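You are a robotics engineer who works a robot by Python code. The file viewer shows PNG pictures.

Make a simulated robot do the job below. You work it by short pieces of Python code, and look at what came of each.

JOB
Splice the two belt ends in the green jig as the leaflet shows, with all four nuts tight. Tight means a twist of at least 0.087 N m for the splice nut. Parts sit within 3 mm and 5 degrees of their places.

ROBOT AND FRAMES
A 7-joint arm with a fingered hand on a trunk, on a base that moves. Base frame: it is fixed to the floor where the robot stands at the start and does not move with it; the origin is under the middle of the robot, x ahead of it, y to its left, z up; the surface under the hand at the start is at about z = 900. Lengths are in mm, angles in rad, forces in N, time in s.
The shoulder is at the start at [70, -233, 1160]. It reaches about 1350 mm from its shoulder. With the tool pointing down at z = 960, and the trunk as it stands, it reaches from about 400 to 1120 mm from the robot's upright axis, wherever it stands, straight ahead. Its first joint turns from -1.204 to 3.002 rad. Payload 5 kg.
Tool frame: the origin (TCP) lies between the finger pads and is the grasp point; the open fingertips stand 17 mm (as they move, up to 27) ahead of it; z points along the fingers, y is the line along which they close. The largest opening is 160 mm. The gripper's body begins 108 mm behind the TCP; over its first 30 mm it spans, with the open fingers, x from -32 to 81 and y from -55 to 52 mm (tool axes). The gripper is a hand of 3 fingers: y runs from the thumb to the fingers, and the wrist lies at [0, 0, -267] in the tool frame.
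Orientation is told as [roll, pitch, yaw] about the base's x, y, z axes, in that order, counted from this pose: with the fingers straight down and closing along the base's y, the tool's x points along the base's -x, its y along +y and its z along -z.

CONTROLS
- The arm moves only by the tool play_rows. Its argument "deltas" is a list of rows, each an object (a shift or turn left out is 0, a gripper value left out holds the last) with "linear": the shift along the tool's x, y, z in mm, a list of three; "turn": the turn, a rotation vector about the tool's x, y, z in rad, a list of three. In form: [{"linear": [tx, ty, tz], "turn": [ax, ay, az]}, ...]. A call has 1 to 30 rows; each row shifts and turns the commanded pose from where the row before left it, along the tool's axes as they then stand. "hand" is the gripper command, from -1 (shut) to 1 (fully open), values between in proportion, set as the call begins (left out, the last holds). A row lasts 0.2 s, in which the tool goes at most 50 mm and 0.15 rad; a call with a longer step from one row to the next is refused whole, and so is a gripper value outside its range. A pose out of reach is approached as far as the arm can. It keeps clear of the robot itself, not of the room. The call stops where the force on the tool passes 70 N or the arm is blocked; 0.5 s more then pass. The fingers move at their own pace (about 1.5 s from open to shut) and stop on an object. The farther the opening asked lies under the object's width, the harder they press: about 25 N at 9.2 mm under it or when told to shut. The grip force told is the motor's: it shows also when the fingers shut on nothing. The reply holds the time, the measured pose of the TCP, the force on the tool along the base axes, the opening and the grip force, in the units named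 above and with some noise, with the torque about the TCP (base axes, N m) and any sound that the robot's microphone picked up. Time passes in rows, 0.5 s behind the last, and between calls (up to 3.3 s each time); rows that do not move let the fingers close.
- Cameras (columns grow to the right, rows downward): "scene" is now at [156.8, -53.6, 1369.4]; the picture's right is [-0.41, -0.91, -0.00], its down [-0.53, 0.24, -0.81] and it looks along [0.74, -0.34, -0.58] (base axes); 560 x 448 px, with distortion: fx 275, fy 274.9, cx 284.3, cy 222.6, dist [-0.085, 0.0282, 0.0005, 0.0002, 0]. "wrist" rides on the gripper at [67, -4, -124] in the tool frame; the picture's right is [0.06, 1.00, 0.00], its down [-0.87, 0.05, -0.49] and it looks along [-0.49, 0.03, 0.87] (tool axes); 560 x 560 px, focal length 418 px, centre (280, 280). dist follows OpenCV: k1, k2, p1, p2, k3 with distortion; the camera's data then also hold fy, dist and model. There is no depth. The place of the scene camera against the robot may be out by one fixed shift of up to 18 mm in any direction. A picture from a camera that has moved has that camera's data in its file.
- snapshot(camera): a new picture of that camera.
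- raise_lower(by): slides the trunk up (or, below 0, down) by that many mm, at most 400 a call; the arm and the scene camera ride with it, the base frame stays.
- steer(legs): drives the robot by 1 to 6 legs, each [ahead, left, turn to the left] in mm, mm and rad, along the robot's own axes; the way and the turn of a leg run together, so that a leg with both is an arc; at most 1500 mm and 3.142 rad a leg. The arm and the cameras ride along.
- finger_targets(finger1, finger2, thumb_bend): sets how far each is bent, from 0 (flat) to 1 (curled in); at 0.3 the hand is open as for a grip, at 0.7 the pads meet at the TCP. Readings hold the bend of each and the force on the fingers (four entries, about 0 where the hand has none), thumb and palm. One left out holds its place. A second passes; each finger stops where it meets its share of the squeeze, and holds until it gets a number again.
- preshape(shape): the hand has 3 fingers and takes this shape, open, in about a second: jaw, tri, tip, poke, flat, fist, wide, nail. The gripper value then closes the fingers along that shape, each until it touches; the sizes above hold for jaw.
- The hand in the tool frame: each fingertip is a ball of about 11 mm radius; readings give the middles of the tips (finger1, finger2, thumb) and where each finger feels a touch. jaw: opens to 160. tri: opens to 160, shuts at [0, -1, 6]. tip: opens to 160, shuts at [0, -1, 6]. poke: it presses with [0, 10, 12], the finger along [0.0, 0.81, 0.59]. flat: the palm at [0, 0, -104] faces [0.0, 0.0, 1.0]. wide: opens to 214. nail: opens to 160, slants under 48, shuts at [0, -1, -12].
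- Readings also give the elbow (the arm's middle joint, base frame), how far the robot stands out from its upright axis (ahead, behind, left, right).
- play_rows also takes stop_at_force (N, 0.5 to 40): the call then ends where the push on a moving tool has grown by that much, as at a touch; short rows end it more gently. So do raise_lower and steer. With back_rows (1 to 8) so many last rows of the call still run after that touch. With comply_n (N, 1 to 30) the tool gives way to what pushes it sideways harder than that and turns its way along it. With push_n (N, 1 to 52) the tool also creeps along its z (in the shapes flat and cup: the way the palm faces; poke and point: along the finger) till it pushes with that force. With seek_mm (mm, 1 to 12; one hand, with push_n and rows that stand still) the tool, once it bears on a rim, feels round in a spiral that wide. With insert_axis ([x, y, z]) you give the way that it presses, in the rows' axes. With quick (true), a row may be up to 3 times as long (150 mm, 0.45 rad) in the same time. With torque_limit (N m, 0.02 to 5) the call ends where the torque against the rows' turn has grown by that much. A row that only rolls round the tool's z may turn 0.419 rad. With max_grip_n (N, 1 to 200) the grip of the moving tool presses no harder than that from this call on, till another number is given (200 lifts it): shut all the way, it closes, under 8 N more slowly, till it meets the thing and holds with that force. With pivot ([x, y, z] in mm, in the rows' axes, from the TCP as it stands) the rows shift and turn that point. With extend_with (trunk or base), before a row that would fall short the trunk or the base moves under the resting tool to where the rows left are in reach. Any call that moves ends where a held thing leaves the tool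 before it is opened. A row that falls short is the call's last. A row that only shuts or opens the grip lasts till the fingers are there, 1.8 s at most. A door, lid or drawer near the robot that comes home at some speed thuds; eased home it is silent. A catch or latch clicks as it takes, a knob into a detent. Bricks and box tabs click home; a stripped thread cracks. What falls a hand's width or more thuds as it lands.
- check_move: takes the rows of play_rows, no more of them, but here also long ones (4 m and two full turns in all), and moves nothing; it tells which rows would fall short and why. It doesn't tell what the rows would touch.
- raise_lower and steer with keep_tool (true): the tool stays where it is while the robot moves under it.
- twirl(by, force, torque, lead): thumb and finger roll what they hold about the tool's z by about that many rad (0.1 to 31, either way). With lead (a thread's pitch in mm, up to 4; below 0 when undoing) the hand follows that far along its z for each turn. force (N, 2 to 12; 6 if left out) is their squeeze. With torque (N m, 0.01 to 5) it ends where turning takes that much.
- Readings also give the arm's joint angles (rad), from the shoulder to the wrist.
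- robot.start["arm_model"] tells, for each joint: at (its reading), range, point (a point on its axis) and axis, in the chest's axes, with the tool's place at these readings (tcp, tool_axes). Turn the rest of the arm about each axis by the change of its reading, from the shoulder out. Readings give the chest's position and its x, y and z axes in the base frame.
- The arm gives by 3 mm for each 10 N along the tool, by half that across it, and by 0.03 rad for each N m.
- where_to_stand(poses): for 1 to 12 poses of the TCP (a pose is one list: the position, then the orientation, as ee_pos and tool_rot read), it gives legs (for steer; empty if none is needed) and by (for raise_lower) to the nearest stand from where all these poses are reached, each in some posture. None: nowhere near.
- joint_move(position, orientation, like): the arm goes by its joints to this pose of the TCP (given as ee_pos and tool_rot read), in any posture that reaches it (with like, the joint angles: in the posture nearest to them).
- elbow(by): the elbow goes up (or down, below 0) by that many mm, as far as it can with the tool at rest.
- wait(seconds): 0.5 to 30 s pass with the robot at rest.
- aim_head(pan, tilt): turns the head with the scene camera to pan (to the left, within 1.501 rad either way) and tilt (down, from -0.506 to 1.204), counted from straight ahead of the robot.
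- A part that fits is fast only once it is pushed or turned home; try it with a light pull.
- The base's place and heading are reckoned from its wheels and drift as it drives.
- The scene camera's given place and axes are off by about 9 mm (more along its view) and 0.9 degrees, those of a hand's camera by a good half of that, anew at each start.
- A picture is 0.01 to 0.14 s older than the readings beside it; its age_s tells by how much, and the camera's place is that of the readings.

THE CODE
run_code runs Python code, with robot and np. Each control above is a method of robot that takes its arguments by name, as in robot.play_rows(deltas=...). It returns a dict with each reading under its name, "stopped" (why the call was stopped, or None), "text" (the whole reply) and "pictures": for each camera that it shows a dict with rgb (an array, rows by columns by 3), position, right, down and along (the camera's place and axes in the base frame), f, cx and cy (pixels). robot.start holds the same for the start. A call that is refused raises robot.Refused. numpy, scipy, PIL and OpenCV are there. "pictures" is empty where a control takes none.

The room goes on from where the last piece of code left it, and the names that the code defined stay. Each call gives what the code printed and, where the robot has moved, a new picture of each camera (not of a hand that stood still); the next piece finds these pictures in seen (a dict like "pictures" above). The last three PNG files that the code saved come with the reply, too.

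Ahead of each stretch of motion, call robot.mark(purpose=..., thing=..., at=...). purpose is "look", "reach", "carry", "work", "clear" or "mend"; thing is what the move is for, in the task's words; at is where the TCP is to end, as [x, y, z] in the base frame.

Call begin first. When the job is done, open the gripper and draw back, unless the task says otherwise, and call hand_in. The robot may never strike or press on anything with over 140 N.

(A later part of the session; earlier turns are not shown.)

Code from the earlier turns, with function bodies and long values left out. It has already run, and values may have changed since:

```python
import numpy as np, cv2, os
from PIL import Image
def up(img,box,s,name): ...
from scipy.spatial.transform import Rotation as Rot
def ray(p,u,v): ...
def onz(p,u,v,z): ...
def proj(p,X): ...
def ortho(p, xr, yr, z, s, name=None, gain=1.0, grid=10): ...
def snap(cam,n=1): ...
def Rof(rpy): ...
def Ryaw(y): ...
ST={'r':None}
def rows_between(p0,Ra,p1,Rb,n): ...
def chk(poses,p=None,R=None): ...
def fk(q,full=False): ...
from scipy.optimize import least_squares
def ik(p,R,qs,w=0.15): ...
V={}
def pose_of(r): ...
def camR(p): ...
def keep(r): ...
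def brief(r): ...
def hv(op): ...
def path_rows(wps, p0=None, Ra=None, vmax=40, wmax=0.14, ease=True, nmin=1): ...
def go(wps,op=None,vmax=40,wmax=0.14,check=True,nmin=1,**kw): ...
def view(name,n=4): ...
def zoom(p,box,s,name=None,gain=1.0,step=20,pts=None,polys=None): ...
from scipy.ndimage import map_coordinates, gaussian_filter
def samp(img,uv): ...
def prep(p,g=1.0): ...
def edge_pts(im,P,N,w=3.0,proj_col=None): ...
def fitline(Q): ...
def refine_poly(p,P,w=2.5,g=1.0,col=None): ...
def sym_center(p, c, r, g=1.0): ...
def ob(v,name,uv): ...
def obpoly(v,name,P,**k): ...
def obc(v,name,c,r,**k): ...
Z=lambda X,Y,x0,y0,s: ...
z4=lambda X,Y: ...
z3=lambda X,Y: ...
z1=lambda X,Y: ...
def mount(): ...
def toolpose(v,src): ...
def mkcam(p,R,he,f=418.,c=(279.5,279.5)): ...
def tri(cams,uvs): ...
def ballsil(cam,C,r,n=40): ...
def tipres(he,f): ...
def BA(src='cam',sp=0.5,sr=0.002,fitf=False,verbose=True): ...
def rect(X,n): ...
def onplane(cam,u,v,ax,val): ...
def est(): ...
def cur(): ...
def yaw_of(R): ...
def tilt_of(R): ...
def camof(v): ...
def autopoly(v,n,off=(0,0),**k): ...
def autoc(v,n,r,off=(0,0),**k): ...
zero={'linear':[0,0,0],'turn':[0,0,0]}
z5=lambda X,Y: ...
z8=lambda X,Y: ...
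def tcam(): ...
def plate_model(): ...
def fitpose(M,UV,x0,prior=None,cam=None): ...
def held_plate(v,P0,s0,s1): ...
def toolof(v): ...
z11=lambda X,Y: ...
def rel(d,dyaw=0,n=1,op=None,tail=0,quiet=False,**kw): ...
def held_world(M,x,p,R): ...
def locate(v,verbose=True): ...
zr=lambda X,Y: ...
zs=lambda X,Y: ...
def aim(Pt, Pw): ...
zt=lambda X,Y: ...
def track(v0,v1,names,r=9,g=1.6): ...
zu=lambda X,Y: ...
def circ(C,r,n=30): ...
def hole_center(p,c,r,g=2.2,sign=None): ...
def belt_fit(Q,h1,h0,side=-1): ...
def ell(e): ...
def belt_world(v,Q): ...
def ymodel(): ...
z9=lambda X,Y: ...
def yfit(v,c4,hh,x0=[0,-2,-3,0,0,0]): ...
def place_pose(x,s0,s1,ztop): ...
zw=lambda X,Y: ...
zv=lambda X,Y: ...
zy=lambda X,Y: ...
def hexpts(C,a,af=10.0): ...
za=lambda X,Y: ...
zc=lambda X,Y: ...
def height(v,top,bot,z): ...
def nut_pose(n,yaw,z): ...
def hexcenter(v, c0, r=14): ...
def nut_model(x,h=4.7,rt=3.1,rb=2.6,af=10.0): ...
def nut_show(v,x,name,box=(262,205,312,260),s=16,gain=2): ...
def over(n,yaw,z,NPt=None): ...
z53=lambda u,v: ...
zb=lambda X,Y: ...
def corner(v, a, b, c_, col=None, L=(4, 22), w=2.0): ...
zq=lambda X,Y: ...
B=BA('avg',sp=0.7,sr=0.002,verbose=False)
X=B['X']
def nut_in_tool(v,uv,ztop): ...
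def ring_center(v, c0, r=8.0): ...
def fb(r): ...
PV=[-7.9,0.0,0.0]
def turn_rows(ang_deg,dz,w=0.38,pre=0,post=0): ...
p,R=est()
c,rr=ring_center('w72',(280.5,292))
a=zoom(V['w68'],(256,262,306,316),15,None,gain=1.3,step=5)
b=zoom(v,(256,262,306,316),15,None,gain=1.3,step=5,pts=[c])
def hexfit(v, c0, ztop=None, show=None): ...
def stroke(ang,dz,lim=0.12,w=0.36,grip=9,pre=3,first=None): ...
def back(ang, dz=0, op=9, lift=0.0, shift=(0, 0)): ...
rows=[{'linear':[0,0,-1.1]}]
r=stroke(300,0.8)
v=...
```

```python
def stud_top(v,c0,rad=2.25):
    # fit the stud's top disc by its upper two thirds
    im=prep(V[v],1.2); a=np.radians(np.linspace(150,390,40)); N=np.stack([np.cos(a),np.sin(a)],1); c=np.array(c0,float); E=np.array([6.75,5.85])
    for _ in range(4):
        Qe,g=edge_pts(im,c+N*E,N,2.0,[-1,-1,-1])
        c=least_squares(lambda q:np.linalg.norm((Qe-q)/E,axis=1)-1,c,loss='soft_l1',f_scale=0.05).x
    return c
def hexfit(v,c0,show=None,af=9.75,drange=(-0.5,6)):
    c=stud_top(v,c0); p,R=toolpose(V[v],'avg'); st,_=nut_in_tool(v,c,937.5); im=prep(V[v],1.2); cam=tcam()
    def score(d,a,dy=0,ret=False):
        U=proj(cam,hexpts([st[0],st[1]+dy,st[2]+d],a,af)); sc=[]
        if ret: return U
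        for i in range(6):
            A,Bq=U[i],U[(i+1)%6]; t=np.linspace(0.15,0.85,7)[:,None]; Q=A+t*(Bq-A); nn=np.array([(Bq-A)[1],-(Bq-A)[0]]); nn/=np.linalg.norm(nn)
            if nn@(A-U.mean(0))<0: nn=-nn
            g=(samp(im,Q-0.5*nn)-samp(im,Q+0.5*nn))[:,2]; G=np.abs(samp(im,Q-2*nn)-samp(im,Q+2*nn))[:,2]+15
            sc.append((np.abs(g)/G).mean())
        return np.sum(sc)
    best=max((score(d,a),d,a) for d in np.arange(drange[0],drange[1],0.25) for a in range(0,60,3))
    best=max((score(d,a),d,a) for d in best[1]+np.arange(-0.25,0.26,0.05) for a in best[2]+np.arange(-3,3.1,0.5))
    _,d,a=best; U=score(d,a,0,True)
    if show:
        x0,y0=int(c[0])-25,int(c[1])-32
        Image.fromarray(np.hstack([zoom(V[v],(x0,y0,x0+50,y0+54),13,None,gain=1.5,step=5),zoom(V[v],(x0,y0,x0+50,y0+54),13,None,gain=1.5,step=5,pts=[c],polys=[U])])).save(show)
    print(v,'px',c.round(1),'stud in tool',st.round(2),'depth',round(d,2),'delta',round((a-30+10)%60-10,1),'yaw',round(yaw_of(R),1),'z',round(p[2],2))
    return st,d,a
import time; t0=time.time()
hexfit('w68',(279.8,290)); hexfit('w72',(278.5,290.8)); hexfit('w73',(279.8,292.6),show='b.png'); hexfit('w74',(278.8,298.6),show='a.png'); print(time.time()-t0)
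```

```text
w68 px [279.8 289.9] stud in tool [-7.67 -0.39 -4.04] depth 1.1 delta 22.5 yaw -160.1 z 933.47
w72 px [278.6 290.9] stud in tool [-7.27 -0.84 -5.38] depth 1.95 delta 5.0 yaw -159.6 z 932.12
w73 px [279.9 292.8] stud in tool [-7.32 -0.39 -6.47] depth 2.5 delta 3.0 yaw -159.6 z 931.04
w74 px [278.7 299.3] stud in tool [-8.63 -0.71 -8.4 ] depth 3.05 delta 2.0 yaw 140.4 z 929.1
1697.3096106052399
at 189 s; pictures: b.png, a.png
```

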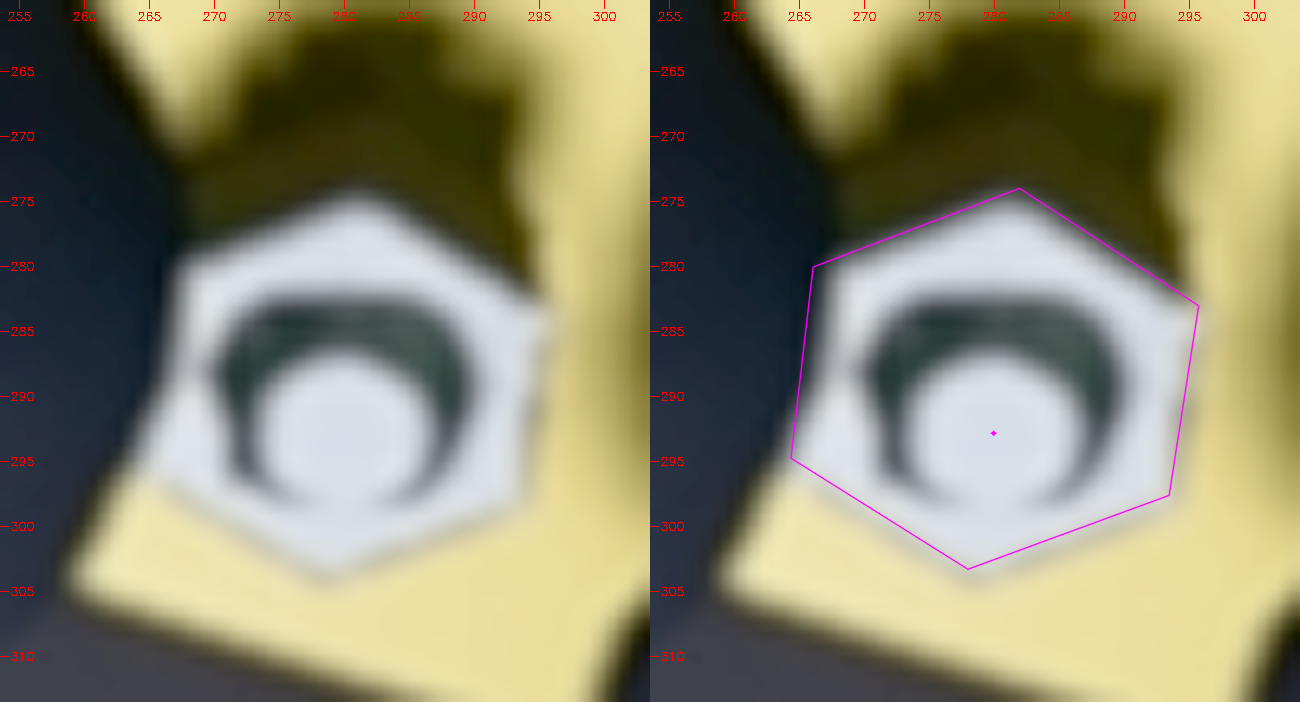

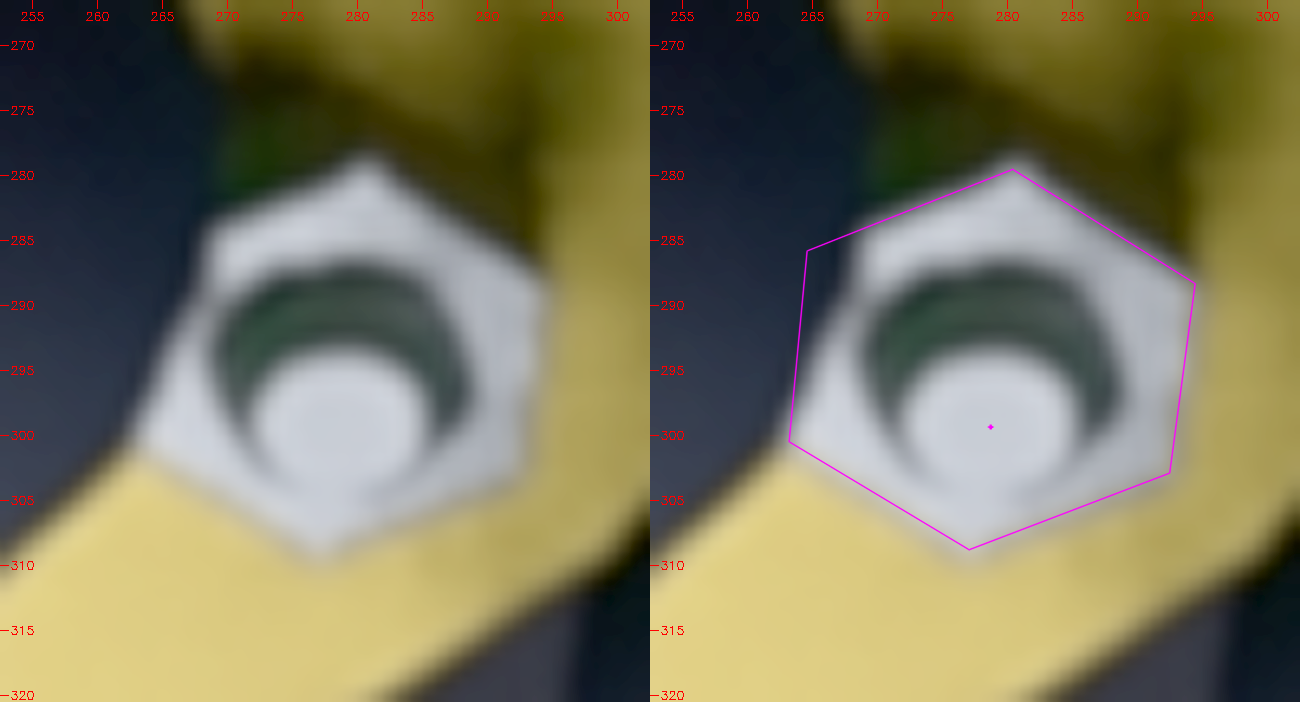

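```python
def cropim(v,c,g=1.2,h=45):
    x0,y0=int(c[0])-h,int(c[1])-h
    im=V[v]['rgb'][y0:y0+2*h,x0:x0+2*h].astype(np.float32); im=255*(im/255)**(1/g)
    big=cv2.resize(im,None,fx=4,fy=4,interpolation=cv2.INTER_CUBIC)
    def S(uv):
        q=(np.asarray(uv)-[x0,y0]+0.5)*4-0.5
        return np.stack([map_coordinates(big[...,k],[q[...,1],q[...,0]],order=1,mode='nearest') for k in range(3)],-1)
    return S
def stud_top(v,c0):
    S=cropim(v,c0); a=np.radians(np.linspace(150,390,40)); N=np.stack([np.cos(a),np.sin(a)],1); c=np.array(c0,float); E=np.array([6.75,5.85]); t=np.arange(-2,2.01,0.1)
    for _ in range(4):
        P=c+N*E; s=S(P[:,None]+t[None,:,None]*N[:,None]).sum(-1); Qe=P+t[(-np.gradient(s,axis=1)).argmax(1)][:,None]*N
        c=least_squares(lambda q:np.linalg.norm((Qe-q)/E,axis=1)-1,c,loss='soft_l1',f_scale=0.05).x
    return c
def hexfit(v,c0,show=None,af=9.9,drange=(-0.5,6)):
    c=stud_top(v,c0); p,R=toolpose(V[v],'avg'); st,_=nut_in_tool(v,c,937.5); S=cropim(v,c); cam=tcam(); t=np.linspace(0.15,0.85,7)[None,:,None]
    def score(d,a,ret=False):
        U=proj(cam,hexpts([st[0],st[1],st[2]+d],a,af))
        if ret: return U
        D=np.roll(U,-1,0)-U; nn=np.stack([D[:,1],-D[:,0]],1); nn/=np.linalg.norm(nn,axis=1)[:,None]; Q=U[:,None]+t*D[:,None]; nn=nn[:,None]
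        s=S(np.stack([Q-0.5*nn,Q+0.5*nn,Q-2*nn,Q+2*nn]))[...,2]
        return (np.abs(s[0]-s[1])/(np.abs(s[2]-s[3])+15)).mean()
    best=max((score(d,a),d,a) for d in np.arange(drange[0],drange[1],0.25) for a in range(0,60,3))
    best=max((score(d,a),d,a) for d in best[1]+np.arange(-0.25,0.26,0.05) for a in best[2]+np.arange(-3,3.1,0.5))
    _,d,a=best; U=score(d,a,True)
    if show:
        x0,y0=int(c[0])-25,int(c[1])-32
        Image.fromarray(np.hstack([zoom(V[v],(x0,y0,x0+50,y0+54),13,None,gain=1.5,step=5),zoom(V[v],(x0,y0,x0+50,y0+54),13,None,gain=1.5,step=5,pts=[c],polys=[U])])).save(show)
    print(v,'px',c.round(1),'stud in tool',st.round(2),'depth',round(d,2),'delta',round((a-30+10)%60-10,1),'yaw',round(yaw_of(R),1),'z',round(p[2],2))
    return st,d,a
t0=time.time(); hexfit('w74',(278.8,298.6)); print(time.time()-t0)
r=stroke(240,0.3)
if r['stopped'] is None:
    back(240,dz=0.0,lift=2.0); v=view('w75',5)
    hexfit('w75',(278.8,299.6),show='a.png')
```

```text
w74 px [278.7 299.4] stud in tool [-8.67 -0.73 -8.4 ] depth 3.25 delta -0.5 yaw 140.4 z 929.1
0.17346525192260742
192.3 stopped in row 11: the torque grew by the amount asked; the commanded pose is now the measured one pos [547.6, -46.6, 929.3] rot [0.005, -0.005, 0.321] F [-4.2, 0.7, 2.4] T [0.08, -0.04, 0.02] op 0.1 g 8.2
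   tips [[15.1, 6.9, -13.3], [-14.5, 11.0, -12.1], [-0.1, -9.1, -14.4]] touch [None, [-13.7, 4.8, -3.5], [-6.4, -4.1, -2.7]] ff [0.0, 5.5, 0.0, 0.0, 5.4, 0.0] allow [2.269, -3.84] {}
at 192 s; pictures: scene, wrist
```

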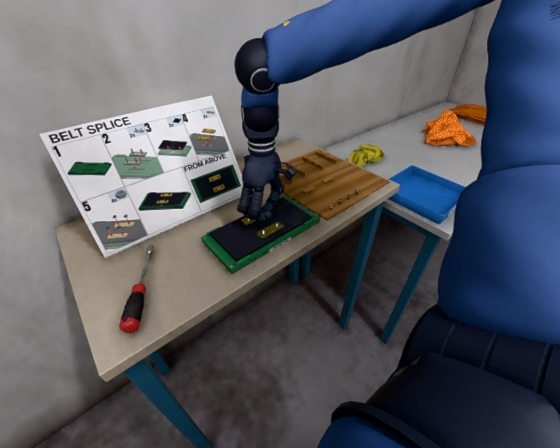

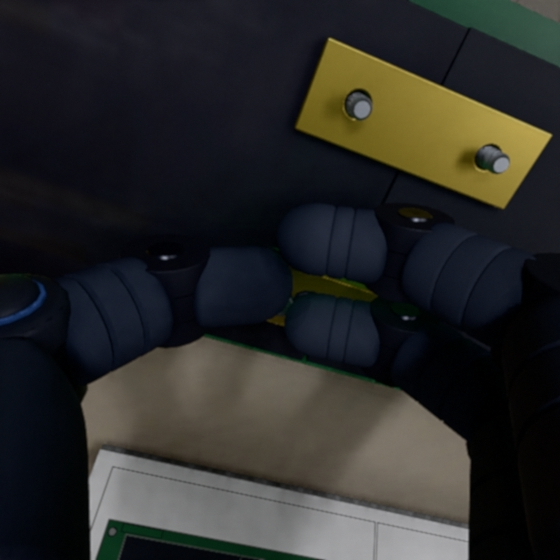

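```python
def ft(n=6,dt=0.5,verbose=True):
    F=[];T=[];rs=[]
    for _ in range(n):
        r=keep(robot.wait(seconds=dt)); F.append(r['force']); T.append(r['ft_torque']); rs.append(r)
        if verbose: print(r['force'],r['ft_torque'],r.get('touch'),r['finger forces'])
    return np.mean(F,0),np.mean(T,0),rs
F,T,rs=ft(4); print(F,T)
v=view('w75',6); p,R=est(); print(p.round(2),yaw_of(R),tilt_of(R))
for n in('tP0','tP1'): print(n,(R.T@(X[n]-p)).round(2))
zoom(v,(240,230,460,400),5,'a.png',gain=2.2,step=20,pts=proj(camof('w75'),np.array([X['tP0'],X['tP1']])))
s=snap('scene',10)
u=proj(s,np.array([X['tP0']]))[0].astype(int)
zoom(s,(u[0]-40,u[1]-35,u[0]+40,u[1]+30),12,'c.png',gain=1.8,step=10)
```

```text
[-5.0, 1.2, 2.8] [0.07, -0.07, 0.04] [None, [-12.8, 3.9, -2.5], [-5.2, -4.1, -5.6]] [0.1, 6.1, 0.0, 0.0, 4.9, 0.0]
[-5.1, 2.0, 2.4] [0.04, -0.01, 0.06] [None, [-13.1, 4.6, -2.8], [-5.0, -3.7, -4.4]] [0.0, 6.2, 0.0, 0.0, 5.0, 0.0]
[-4.5, 1.5, 3.1] [0.11, -0.05, 0.07] [None, [-12.7, 4.3, -2.4], [-4.9, -4.4, -4.9]] [0.0, 6.0, 0.1, 0.0, 4.8, 0.0]
[-4.3, 1.9, 3.8] [0.06, 0.0, 0.03] [None, [-12.9, 3.7, -3.1], [-5.1, -3.7, -5.2]] [0.1, 6.0, 0.0, 0.0, 4.7, 0.0]
[-4.725  1.65   3.025] [ 0.07   -0.0325  0.05  ]
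[547.89 -45.67 929.03] 18.303098596608514 [ 0.00314851 -0.00345342]
tP0 [-11.39  -0.44  -8.36]
tP1 [-22.99  39.97  -8.25]
at 194 s; pictures: scene, wrist, a.png, c.png
```

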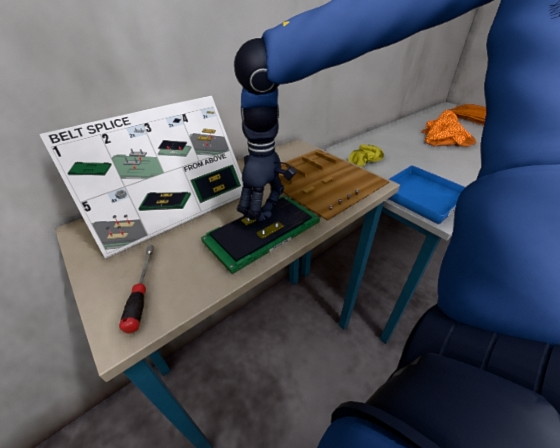

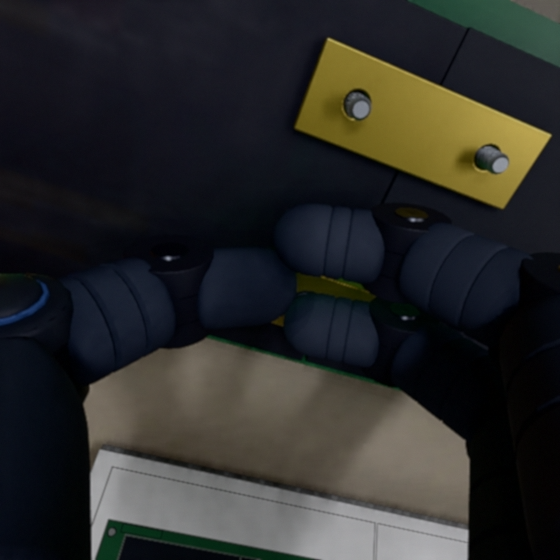

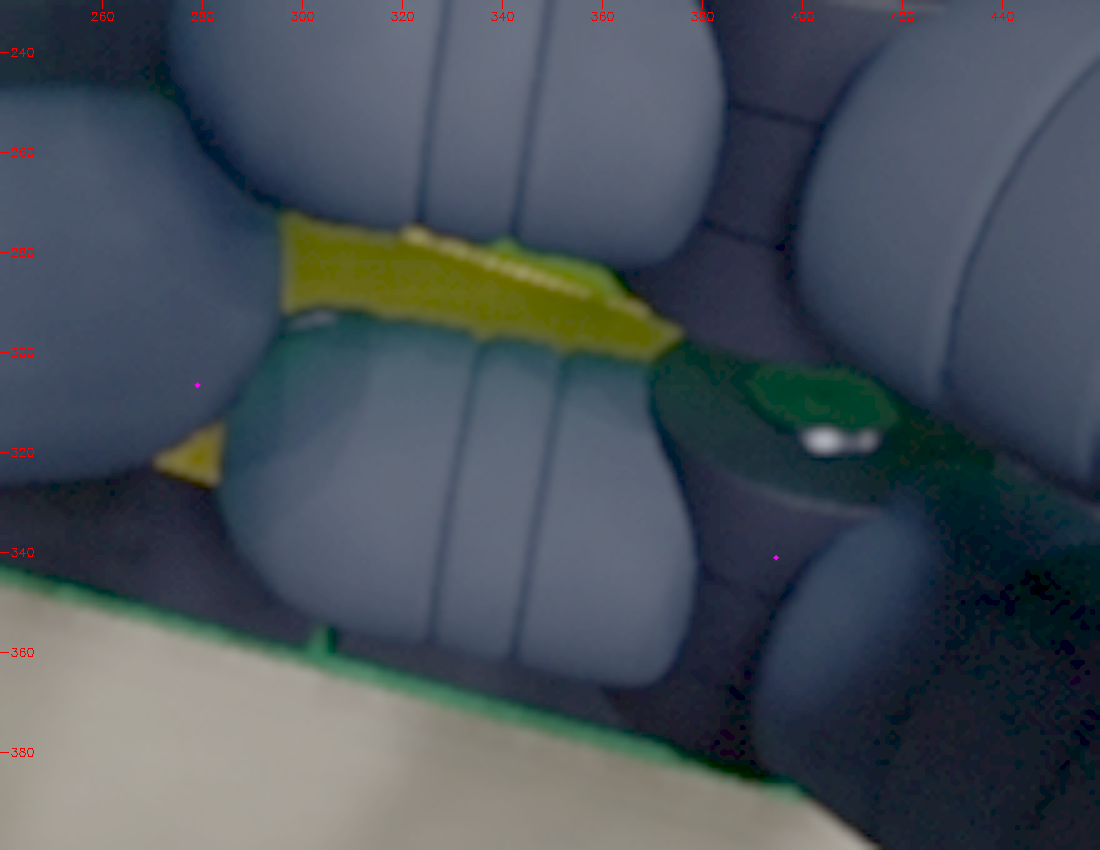

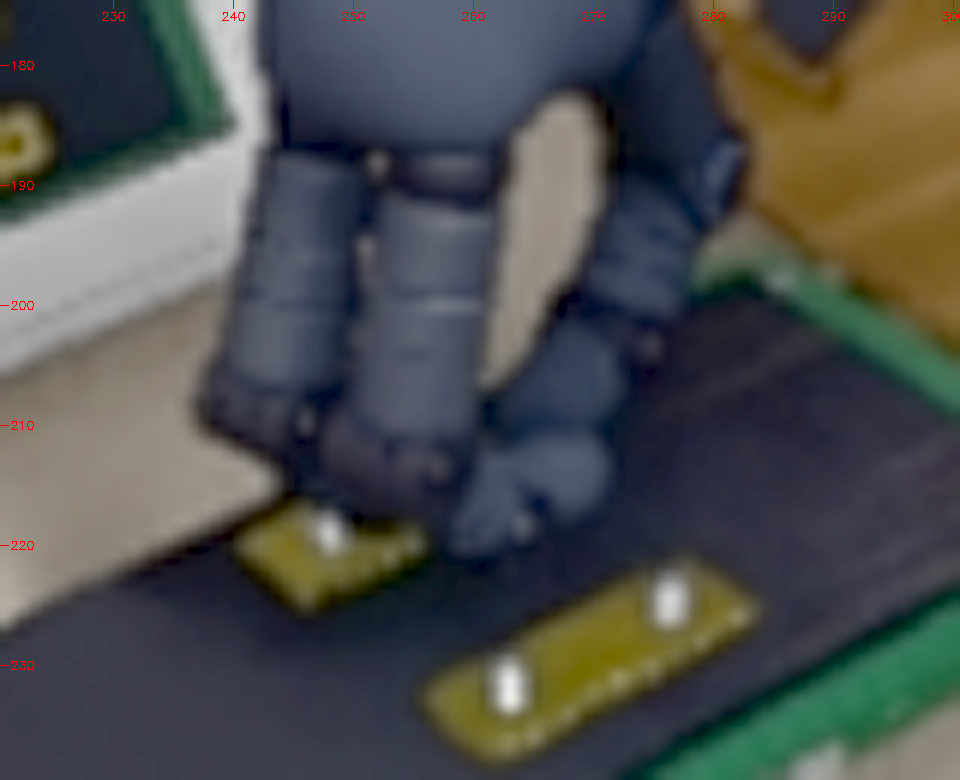

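```python
cam=tcam()
for x_ in(-4,-5,-6): print('f2 cap',x_,onplane(cam,405,311,0,x_).round(1), 'rim',[onplane(cam,a,b,0,x_).round(1).tolist() for a,b in((370,306),(378,297.5),(400,330),(415,331.5))])
for x_ in(24,25,26): print('f1 cap',x_,onplane(cam,412,217,0,x_).round(1))
zoom(V['w75'],(360,190,470,345),6,'a.png',gain=2.6,step=10)
zoom(V['w73'],(80,220,200,300),8,'b.png',gain=2.6,step=10)
print(ST['r']['fingertips'],ST['r']['bend'])
```

```text
f2 cap -4 [ -4.   36.7 -18.7] rim [[-4.0, 26.5, -16.9], [-4.0, 30.0, -11.7], [-4.0, 32.6, -28.6], [-4.0, 36.7, -29.0]]
f2 cap -5 [ -5.   37.3 -17.1] rim [[-5.0, 27.0, -15.3], [-5.0, 30.6, -10.0], [-5.0, 33.2, -27.2], [-5.0, 37.4, -27.6]]
f2 cap -6 [ -6.   38.  -15.6] rim [[-6.0, 27.5, -13.7], [-6.0, 31.1, -8.3], [-6.0, 33.8, -25.8], [-6.0, 38.0, -26.1]]
f1 cap 24 [ 24.   33.7 -14.8]
f1 cap 25 [ 25.   32.7 -17.7]
f1 cap 26 [ 26.   31.7 -20.5]
[[14.8, 6.9, -13.3], [-14.5, 11.0, -12.1], [-0.6, -8.7, -14.9]] [0.76, 0.74, 0.86]
at 194 s; pictures: a.png, b.png
```

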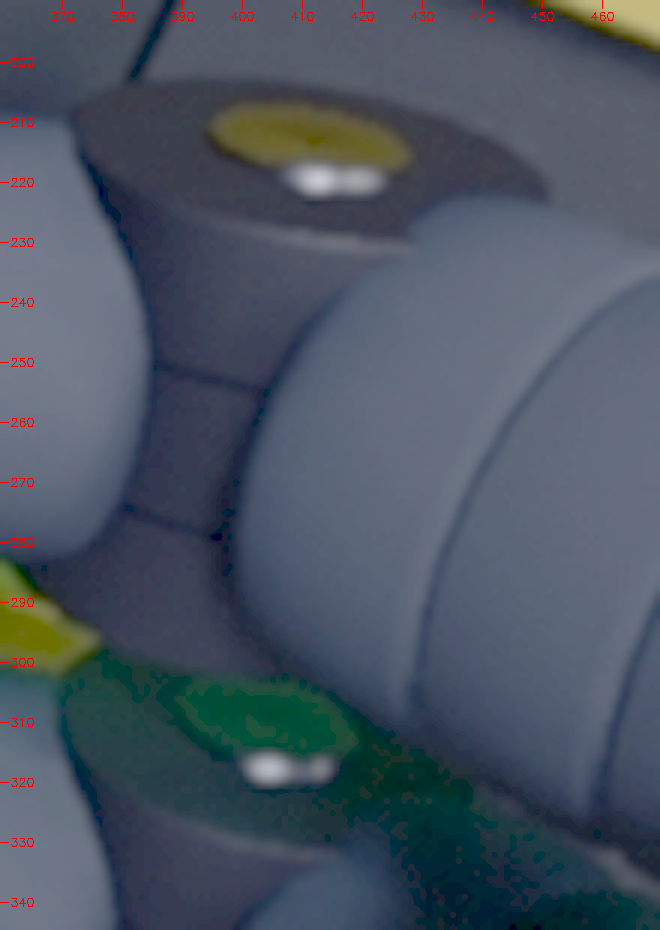

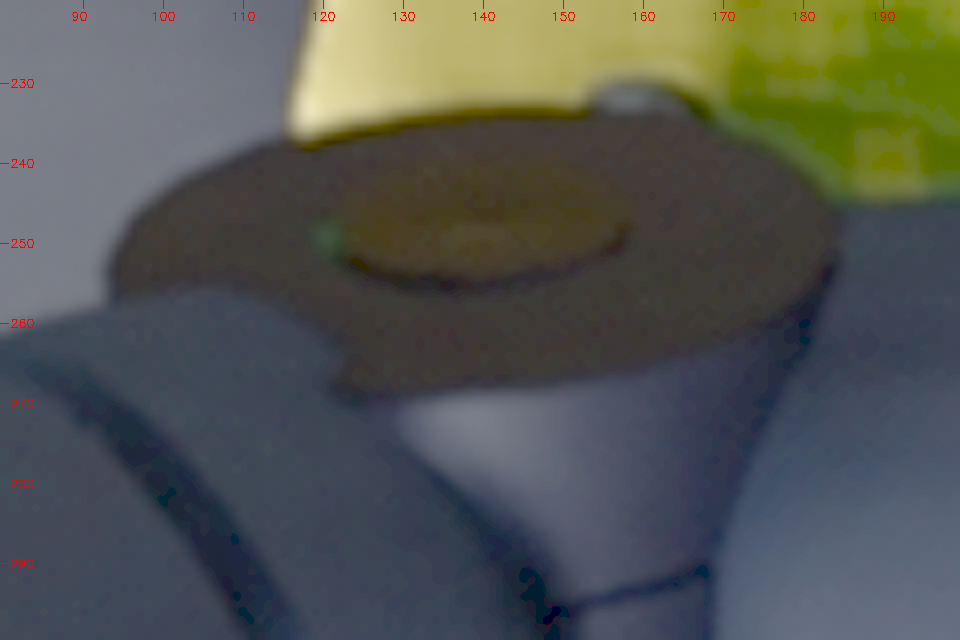

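```python
PV=[-8.0,-0.3,0.0]
NB={'tP0':'tP1','tP1':'tP0','tQ0':'tQ1','tQ1':'tQ0'}
def Rlean(stud,deg):
    d=X[NB[stud]]-X[stud]; d[2]=0; d/=np.linalg.norm(d)
    return Rot.from_rotvec(np.cross(d,[0,0,1])*np.radians(deg)).as_matrix()
def npose(stud,yaw,z,lean=4.5,pv=None,dxy=(0,0)):
    # pose with the pinch point (2 mm above the nail's end) on the stud's axis; z is the height of the pivot in the TCP plane
    R=Rlean(stud,lean)@Ryaw(np.radians(yaw)); pv=np.array(PV if pv is None else pv,float)+[0,0,-2]
    return np.array([X[stud][0]+dxy[0],X[stud][1]+dxy[1],z+2])-R@pv,R
def rows_of(poses,p0,R0):
    rows=[]; p,R=np.array(p0,float),R0
    for q,Rq in poses:
        rows.append({'linear':(R.T@(q-p)).tolist(),'turn':Rot.from_matrix(R.T@Rq).as_rotvec().tolist()}); p,R=q,Rq
    return rows
print((Rlean('tP0',4.5)@(X['tP1']-X['tP0'])).round(2))
p,R=est(); y0=yaw_of(R); n=9
off=(p+R@np.array(PV))[:2]-X['tP0'][:2]
poses=[(p+[0,0,2.5],R),(p+[0,0,4],R)]
for i in range(1,n+1):
    s=i/n; s=s*0.6+0.4*(3*s*s-2*s**3); a=min(1,i/3)
    poses.append(npose('tP0',y0+(200-y0)*s,933.2,lean=4.5*s,dxy=off*(1-a)))
rows=rows_of(poses,p,R); print(max(np.linalg.norm(q['turn']) for q in rows)); print(robot.check_move(deltas=rows)['text'])
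robot.mark(purpose='mend',thing='first nut',at=poses[-1][0].round(1).tolist())
r=keep(robot.play_rows(deltas=rows,hand=hv(10),quick=True)); fb(r)
v=view('w76',6)
u=proj(camof('w76'),np.array([X['tP0']]))[0]; print(u)
zoom(v,(230,240,350,360),8,'b.png',gain=1.8,step=10,pts=[u])
```

```text
[-1.67 41.88  3.35]
0.42208533840550777
every row is in reach
fingertips at the last pose, as now bent (base frame): [[584.0, -42.0, 946.0], [557.0, -57.0, 944.0], [565.0, -34.0, 948.0]]
197.1 None pos [567.6, -39.7, 933.4] rot [-0.065, 0.02, -2.786] F [-0.4, -0.3, -0.7] T [-0.01, -0.01, 0.0] op 9.6 g 0.1
   tips [[15.1, 15.2, -10.8], [-15.6, 15.8, -12.2], [0.4, -16.8, -13.2]] touch None ff [0.0, 0.0, 0.1, 0.1, 0.0, 0.0] allow [5.411, -0.524] {}
[282.50937314 293.76400357]
at 197 s; pictures: scene, wrist, b.png
```

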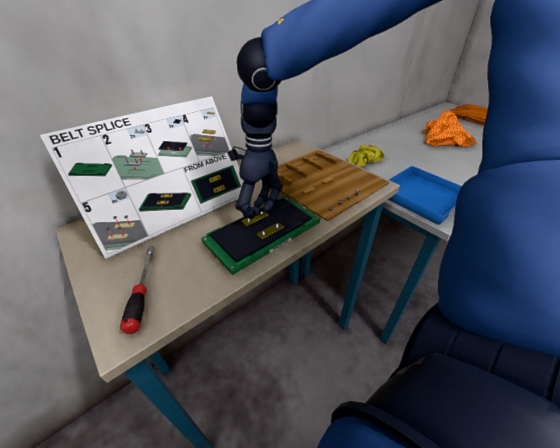

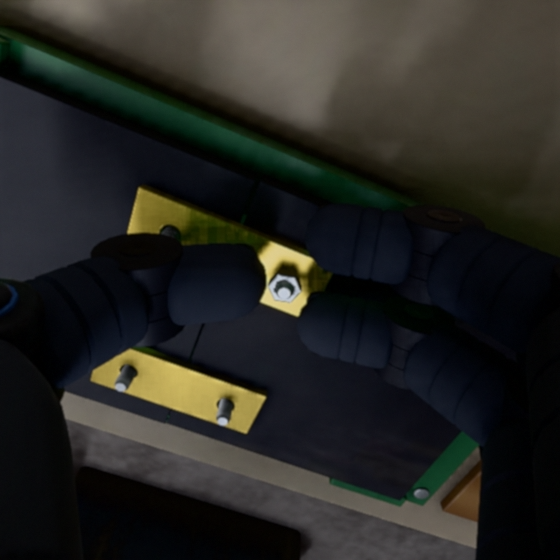

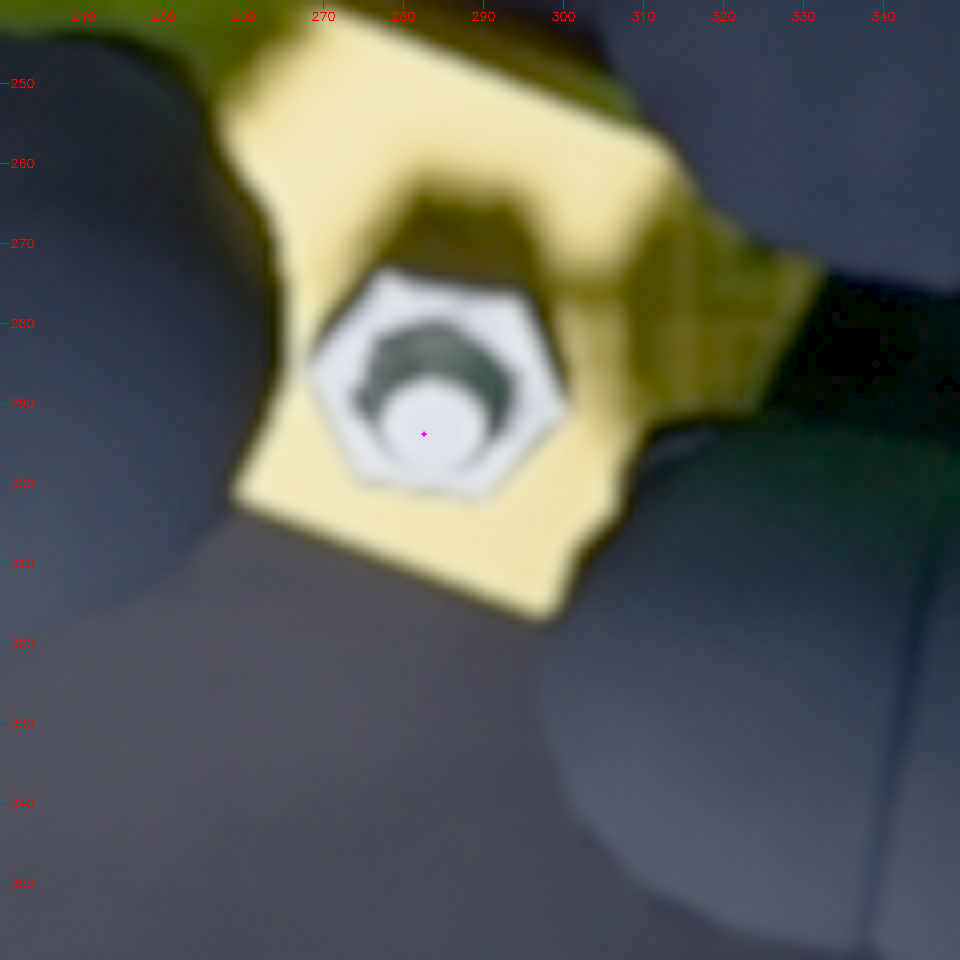

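```python
def hexfit(v,c0,show=None,af=9.9,drange=(-0.5,6),ztop=937.5):
    c=stud_top(v,c0); p,R=toolpose(V[v],'avg'); cam=mkcam(p,R,B['he'],B['f']); P=onz(cam,c[0],c[1],ztop); S=cropim(v,c); t=np.linspace(0.15,0.85,7)[None,:,None]
    def score(d,a,ret=False):
        U=proj(cam,hexpts(P-[0,0,d],a,af))
        if ret: return U
        D=np.roll(U,-1,0)-U; nn=np.stack([D[:,1],-D[:,0]],1); nn/=np.linalg.norm(nn,axis=1)[:,None]; Q=U[:,None]+t*D[:,None]; nn=nn[:,None]
        s=S(np.stack([Q-0.5*nn,Q+0.5*nn,Q-2*nn,Q+2*nn]))[...,2]
        return (np.abs(s[0]-s[1])/(np.abs(s[2]-s[3])+15)).mean()
    best=max((score(d,a),d,a) for d in np.arange(drange[0],drange[1],0.25) for a in range(0,60,3))
    best=max((score(d,a),d,a) for d in best[1]+np.arange(-0.25,0.26,0.05) for a in best[2]+np.arange(-3,3.1,0.5))
    _,d,a=best; U=score(d,a,True); yw=yaw_of(R)
    if show:
        x0,y0=int(c[0])-25,int(c[1])-32
        Image.fromarray(np.hstack([zoom(V[v],(x0,y0,x0+50,y0+54),13,None,gain=1.5,step=5),zoom(V[v],(x0,y0,x0+50,y0+54),13,None,gain=1.5,step=5,pts=[c],polys=[U])])).save(show)
    nt=R.T@(P-[0,0,d+1.5]-p); delta=((yw+180-a)-30+10)%60-10
    print(v,'px',c.round(1),'stud',P.round(2),'nut in tool',nt.round(2),'depth',round(d,2),'flat(base)',round(a%60,1),'delta',round(delta,1),'yaw',round(yw,1),'pivot z',round((p+R@np.array(PV))[2],2))
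    return dict(P=P,d=d,a=a,delta=delta,nt=nt,yaw=yw)
hexfit('w68',(279.8,290));hexfit('w74',(278.8,299.3)); h=hexfit('w76',(283.7,292.6),show='a.png')
```

```text
w68 px [279.9 289.9] stud [559.07 -42.05 937.5 ] nut in tool [-7.64 -0.39 -1.34] depth 1.2 flat(base) 27.5 delta 22.4 yaw -160.1 pivot z 933.46
w74 px [278.6 299.4] stud [558.72 -41.17 937.5 ] nut in tool [-8.66 -0.74 -3.7 ] depth 3.2 flat(base) 51.0 delta -0.6 yaw 140.4 pivot z 929.1
w76 px [283.6 292.8] stud [559.36 -42.72 937.5 ] nut in tool [-8.55  1.25  0.82] depth 3.75 flat(base) 15.5 delta 34.8 yaw -159.7 pivot z 933.18
at 197 s; pictures: a.png
```

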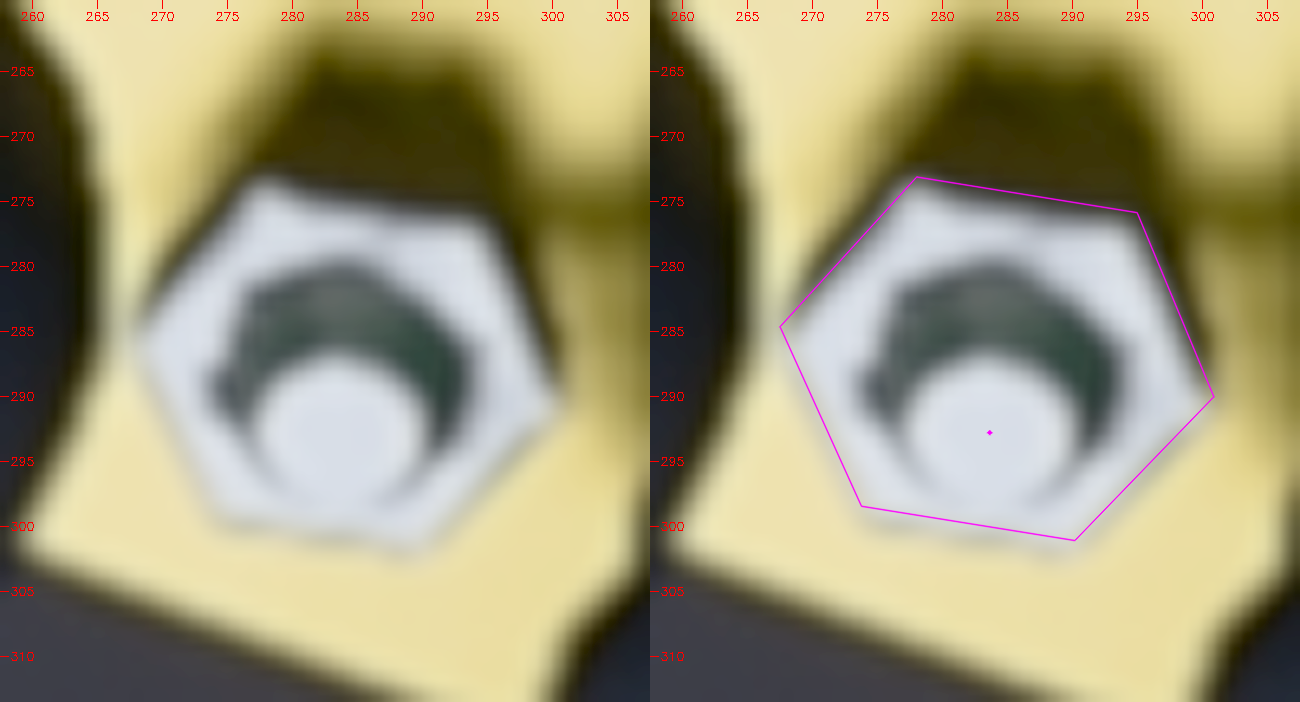

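```python
p,R=est(); dxy=(h['P']-X['tP0'])[:2]
poses=[npose('tP0',200-25*s,933.2-3.0*s**2,lean=4.5+0.3*s,dxy=dxy) for s in (0.25,0.55,0.85,1.0)]
robot.mark(purpose='reach',thing='first nut',at=poses[-1][0].round(1).tolist())
r=keep(robot.play_rows(deltas=rows_of(poses,p,R))); fb(r)
v=view('w77',5); u=proj(camof('w77'),np.array([X['tP0']]))[0]; print(u)
h=hexfit('w77',u,show='a.png'); print(tilt_of(est()[1]))
```

```text
198.2 None pos [568.7, -46.2, 930.0] rot [-0.091, -0.011, 3.05] F [-0.1, 0.1, -0.3] T [-0.01, 0.02, -0.01] op 9.6 g 0.0
   tips [[15.1, 15.2, -10.8], [-15.6, 15.8, -12.2], [0.4, -16.8, -13.2]] touch None ff [0.0, 0.1, 0.0, 0.1, 0.1, 0.0] allow [5.061, -1.047] {}
[275.19110012 298.23928775]
w77 px [277.  298.5] stud [558.76 -43.14 937.5 ] nut in tool [-9.38 -0.76 -1.58] depth 3.6 flat(base) 14.5 delta 10.2 yaw 174.7 pivot z 930.77
[-0.09055258 -0.01146286]
at 198 s; pictures: scene, wrist, a.png
```

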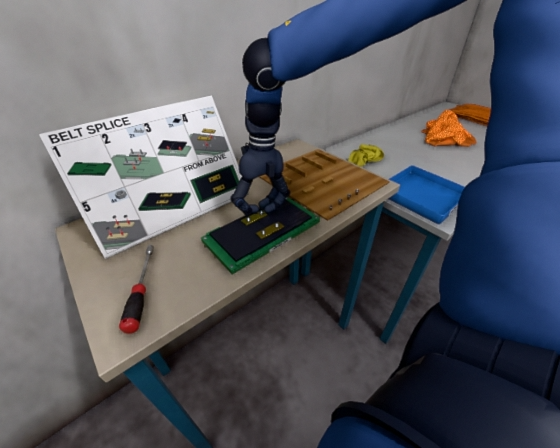

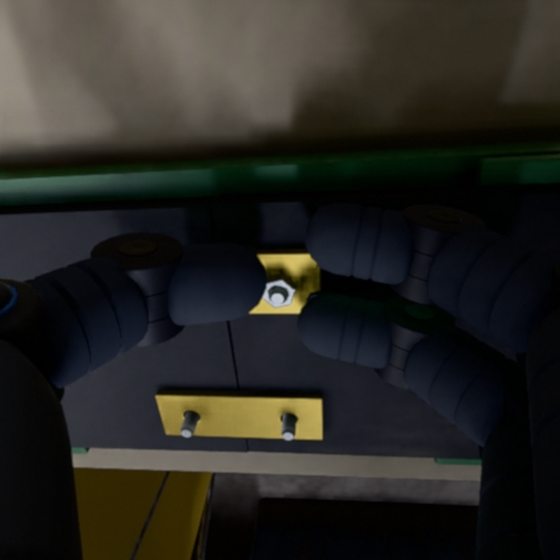

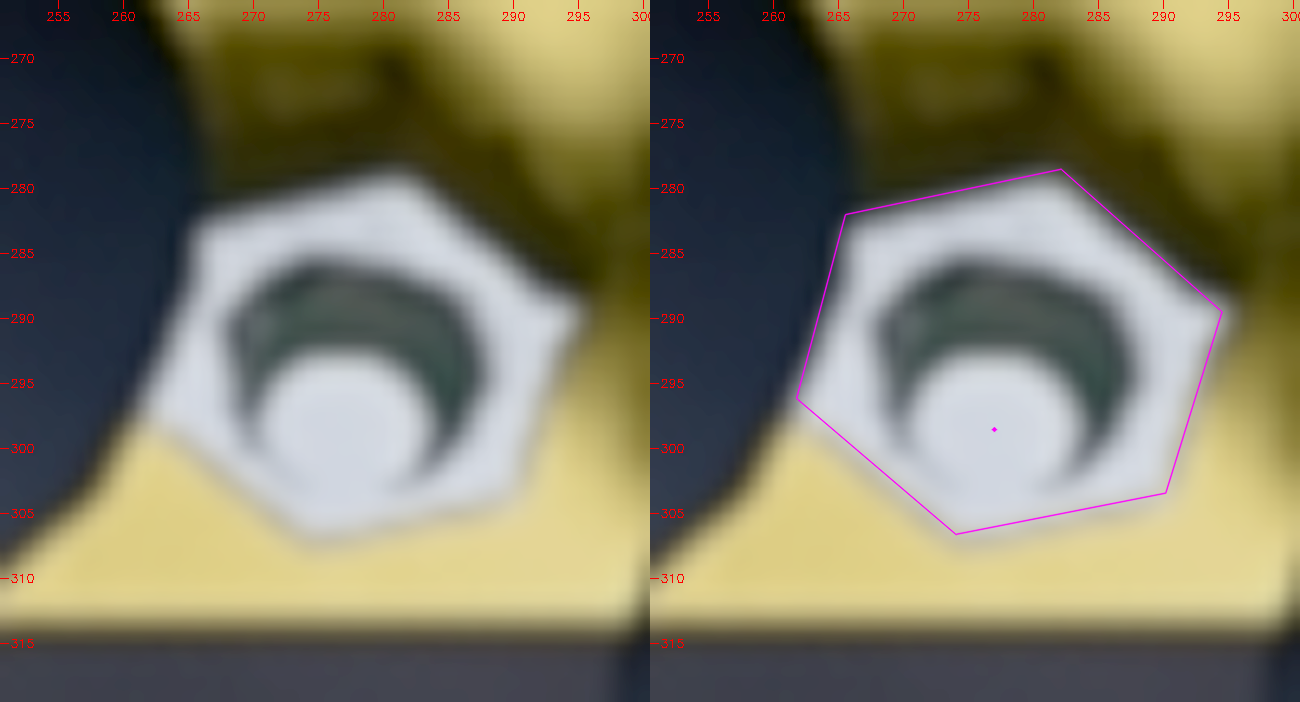

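```python
robot.mark(purpose='work',thing='first nut',at=[567.5,-45,930])
r=keep(robot.play_rows(deltas=[{'linear':[-1.4,-0.4,0.2]},zero,zero,zero],hand=-1,max_grip_n=16)); fb(r); print(r.get('mean force'))
v=view('w78',5)
zoom(v,(230,240,350,360),8,'a.png',gain=1.8,step=10)
```

```text
199.4 None pos [567.7, -44.6, 929.3] rot [-0.089, -0.009, 3.05] F [1.6, 2.5, 0.5] T [-0.02, 0.01, -0.02] op 0.0 g 16.6
   tips [[15.1, 3.6, -16.6], [-15.0, 11.8, -10.8], [0.2, -13.2, -13.6]] touch [None, [-8.7, 5.0, -0.8], [-7.1, -4.9, -2.6]] ff [0.2, 8.7, 0.1, 0.0, 11.8, 0.0] allow [5.061, -1.047] {}
[0.6, 0.97, 0.3]
at 199 s; pictures: scene, wrist, a.png
```

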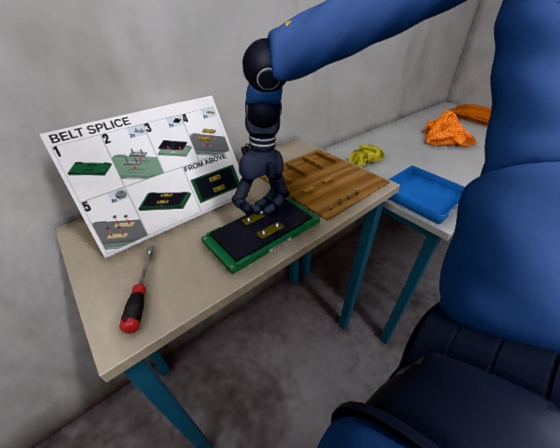

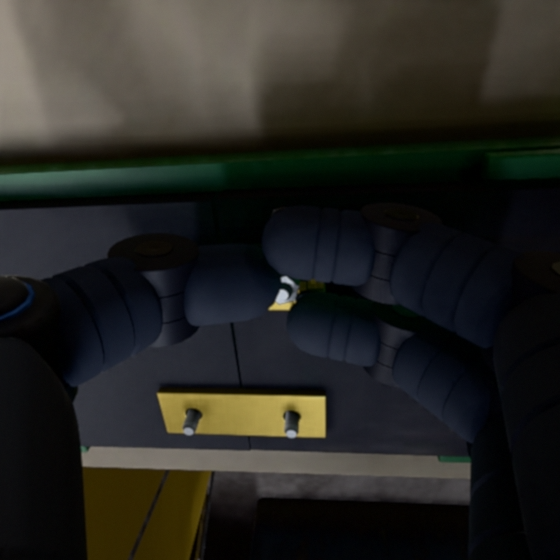

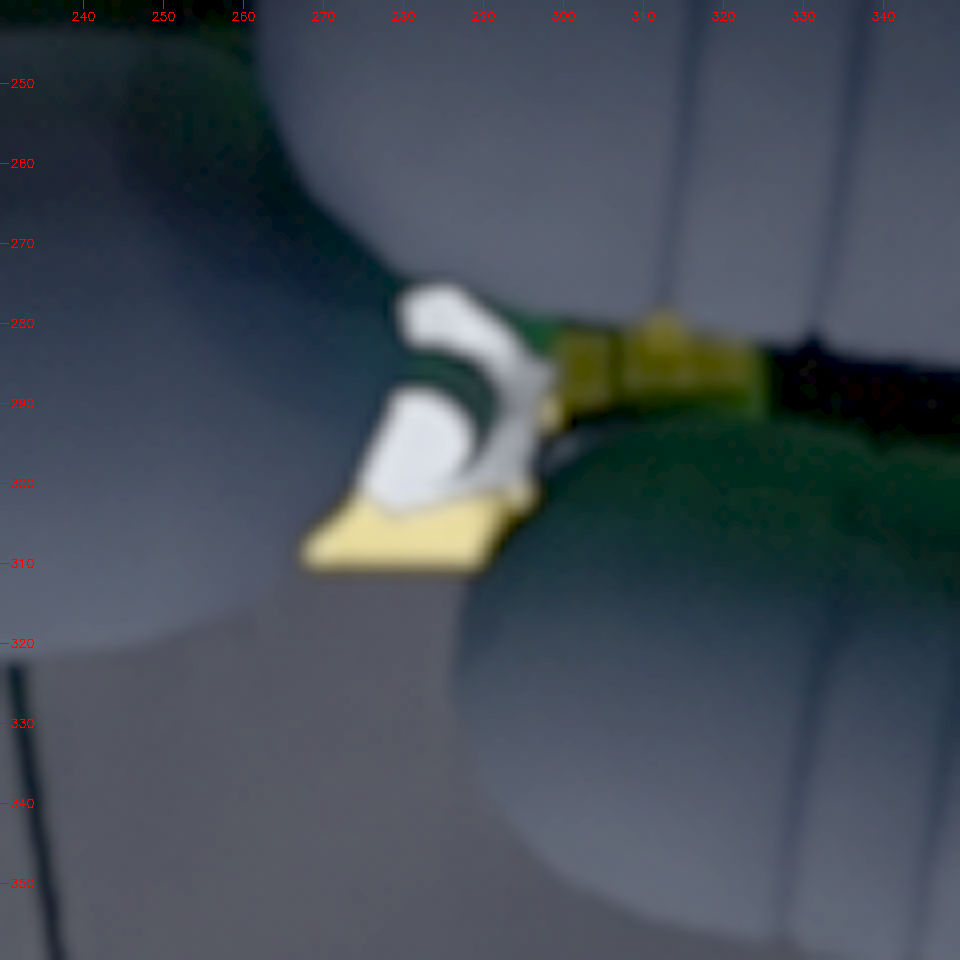

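```python
PV=[-7.9,-0.1,0.0]
rows=[{'linear':[0,0,0.2/28],'turn':[0,0,0.149]} for _ in range(28)]
r=keep(robot.play_rows(deltas=rows,pivot=PV,torque_limit=0.08)); fb(r)
v=view('w79',5); p,R=est(); print(p.round(2),yaw_of(R),tilt_of(R),(R.T@(X['tP0']-p)).round(2))
zoom(v,(230,240,350,360),8,'a.png',gain=1.8,step=10)
```

```text
205.4 None pos [554.3, -37.7, 930.6] rot [0.034, 0.078, -1.126] F [-2.8, 0.0, 2.0] T [-0.04, 0.01, 0.03] op 0.0 g 16.4
   tips [[14.9, 2.3, -14.5], [-14.6, 11.4, -10.6], [-0.3, -11.5, -12.1]] touch [None, [-9.6, 6.2, -1.1], [-6.0, -3.6, -1.9]] ff [0.0, 11.5, 0.0, 0.1, 14.8, 0.0] allow [0.873, -5.236] {}
[554.76 -37.29 931.21] -64.5643815969581 [0.03466345 0.07929431] [-5.98  1.64 -6.66]
at 205 s; pictures: scene, wrist, a.png
```

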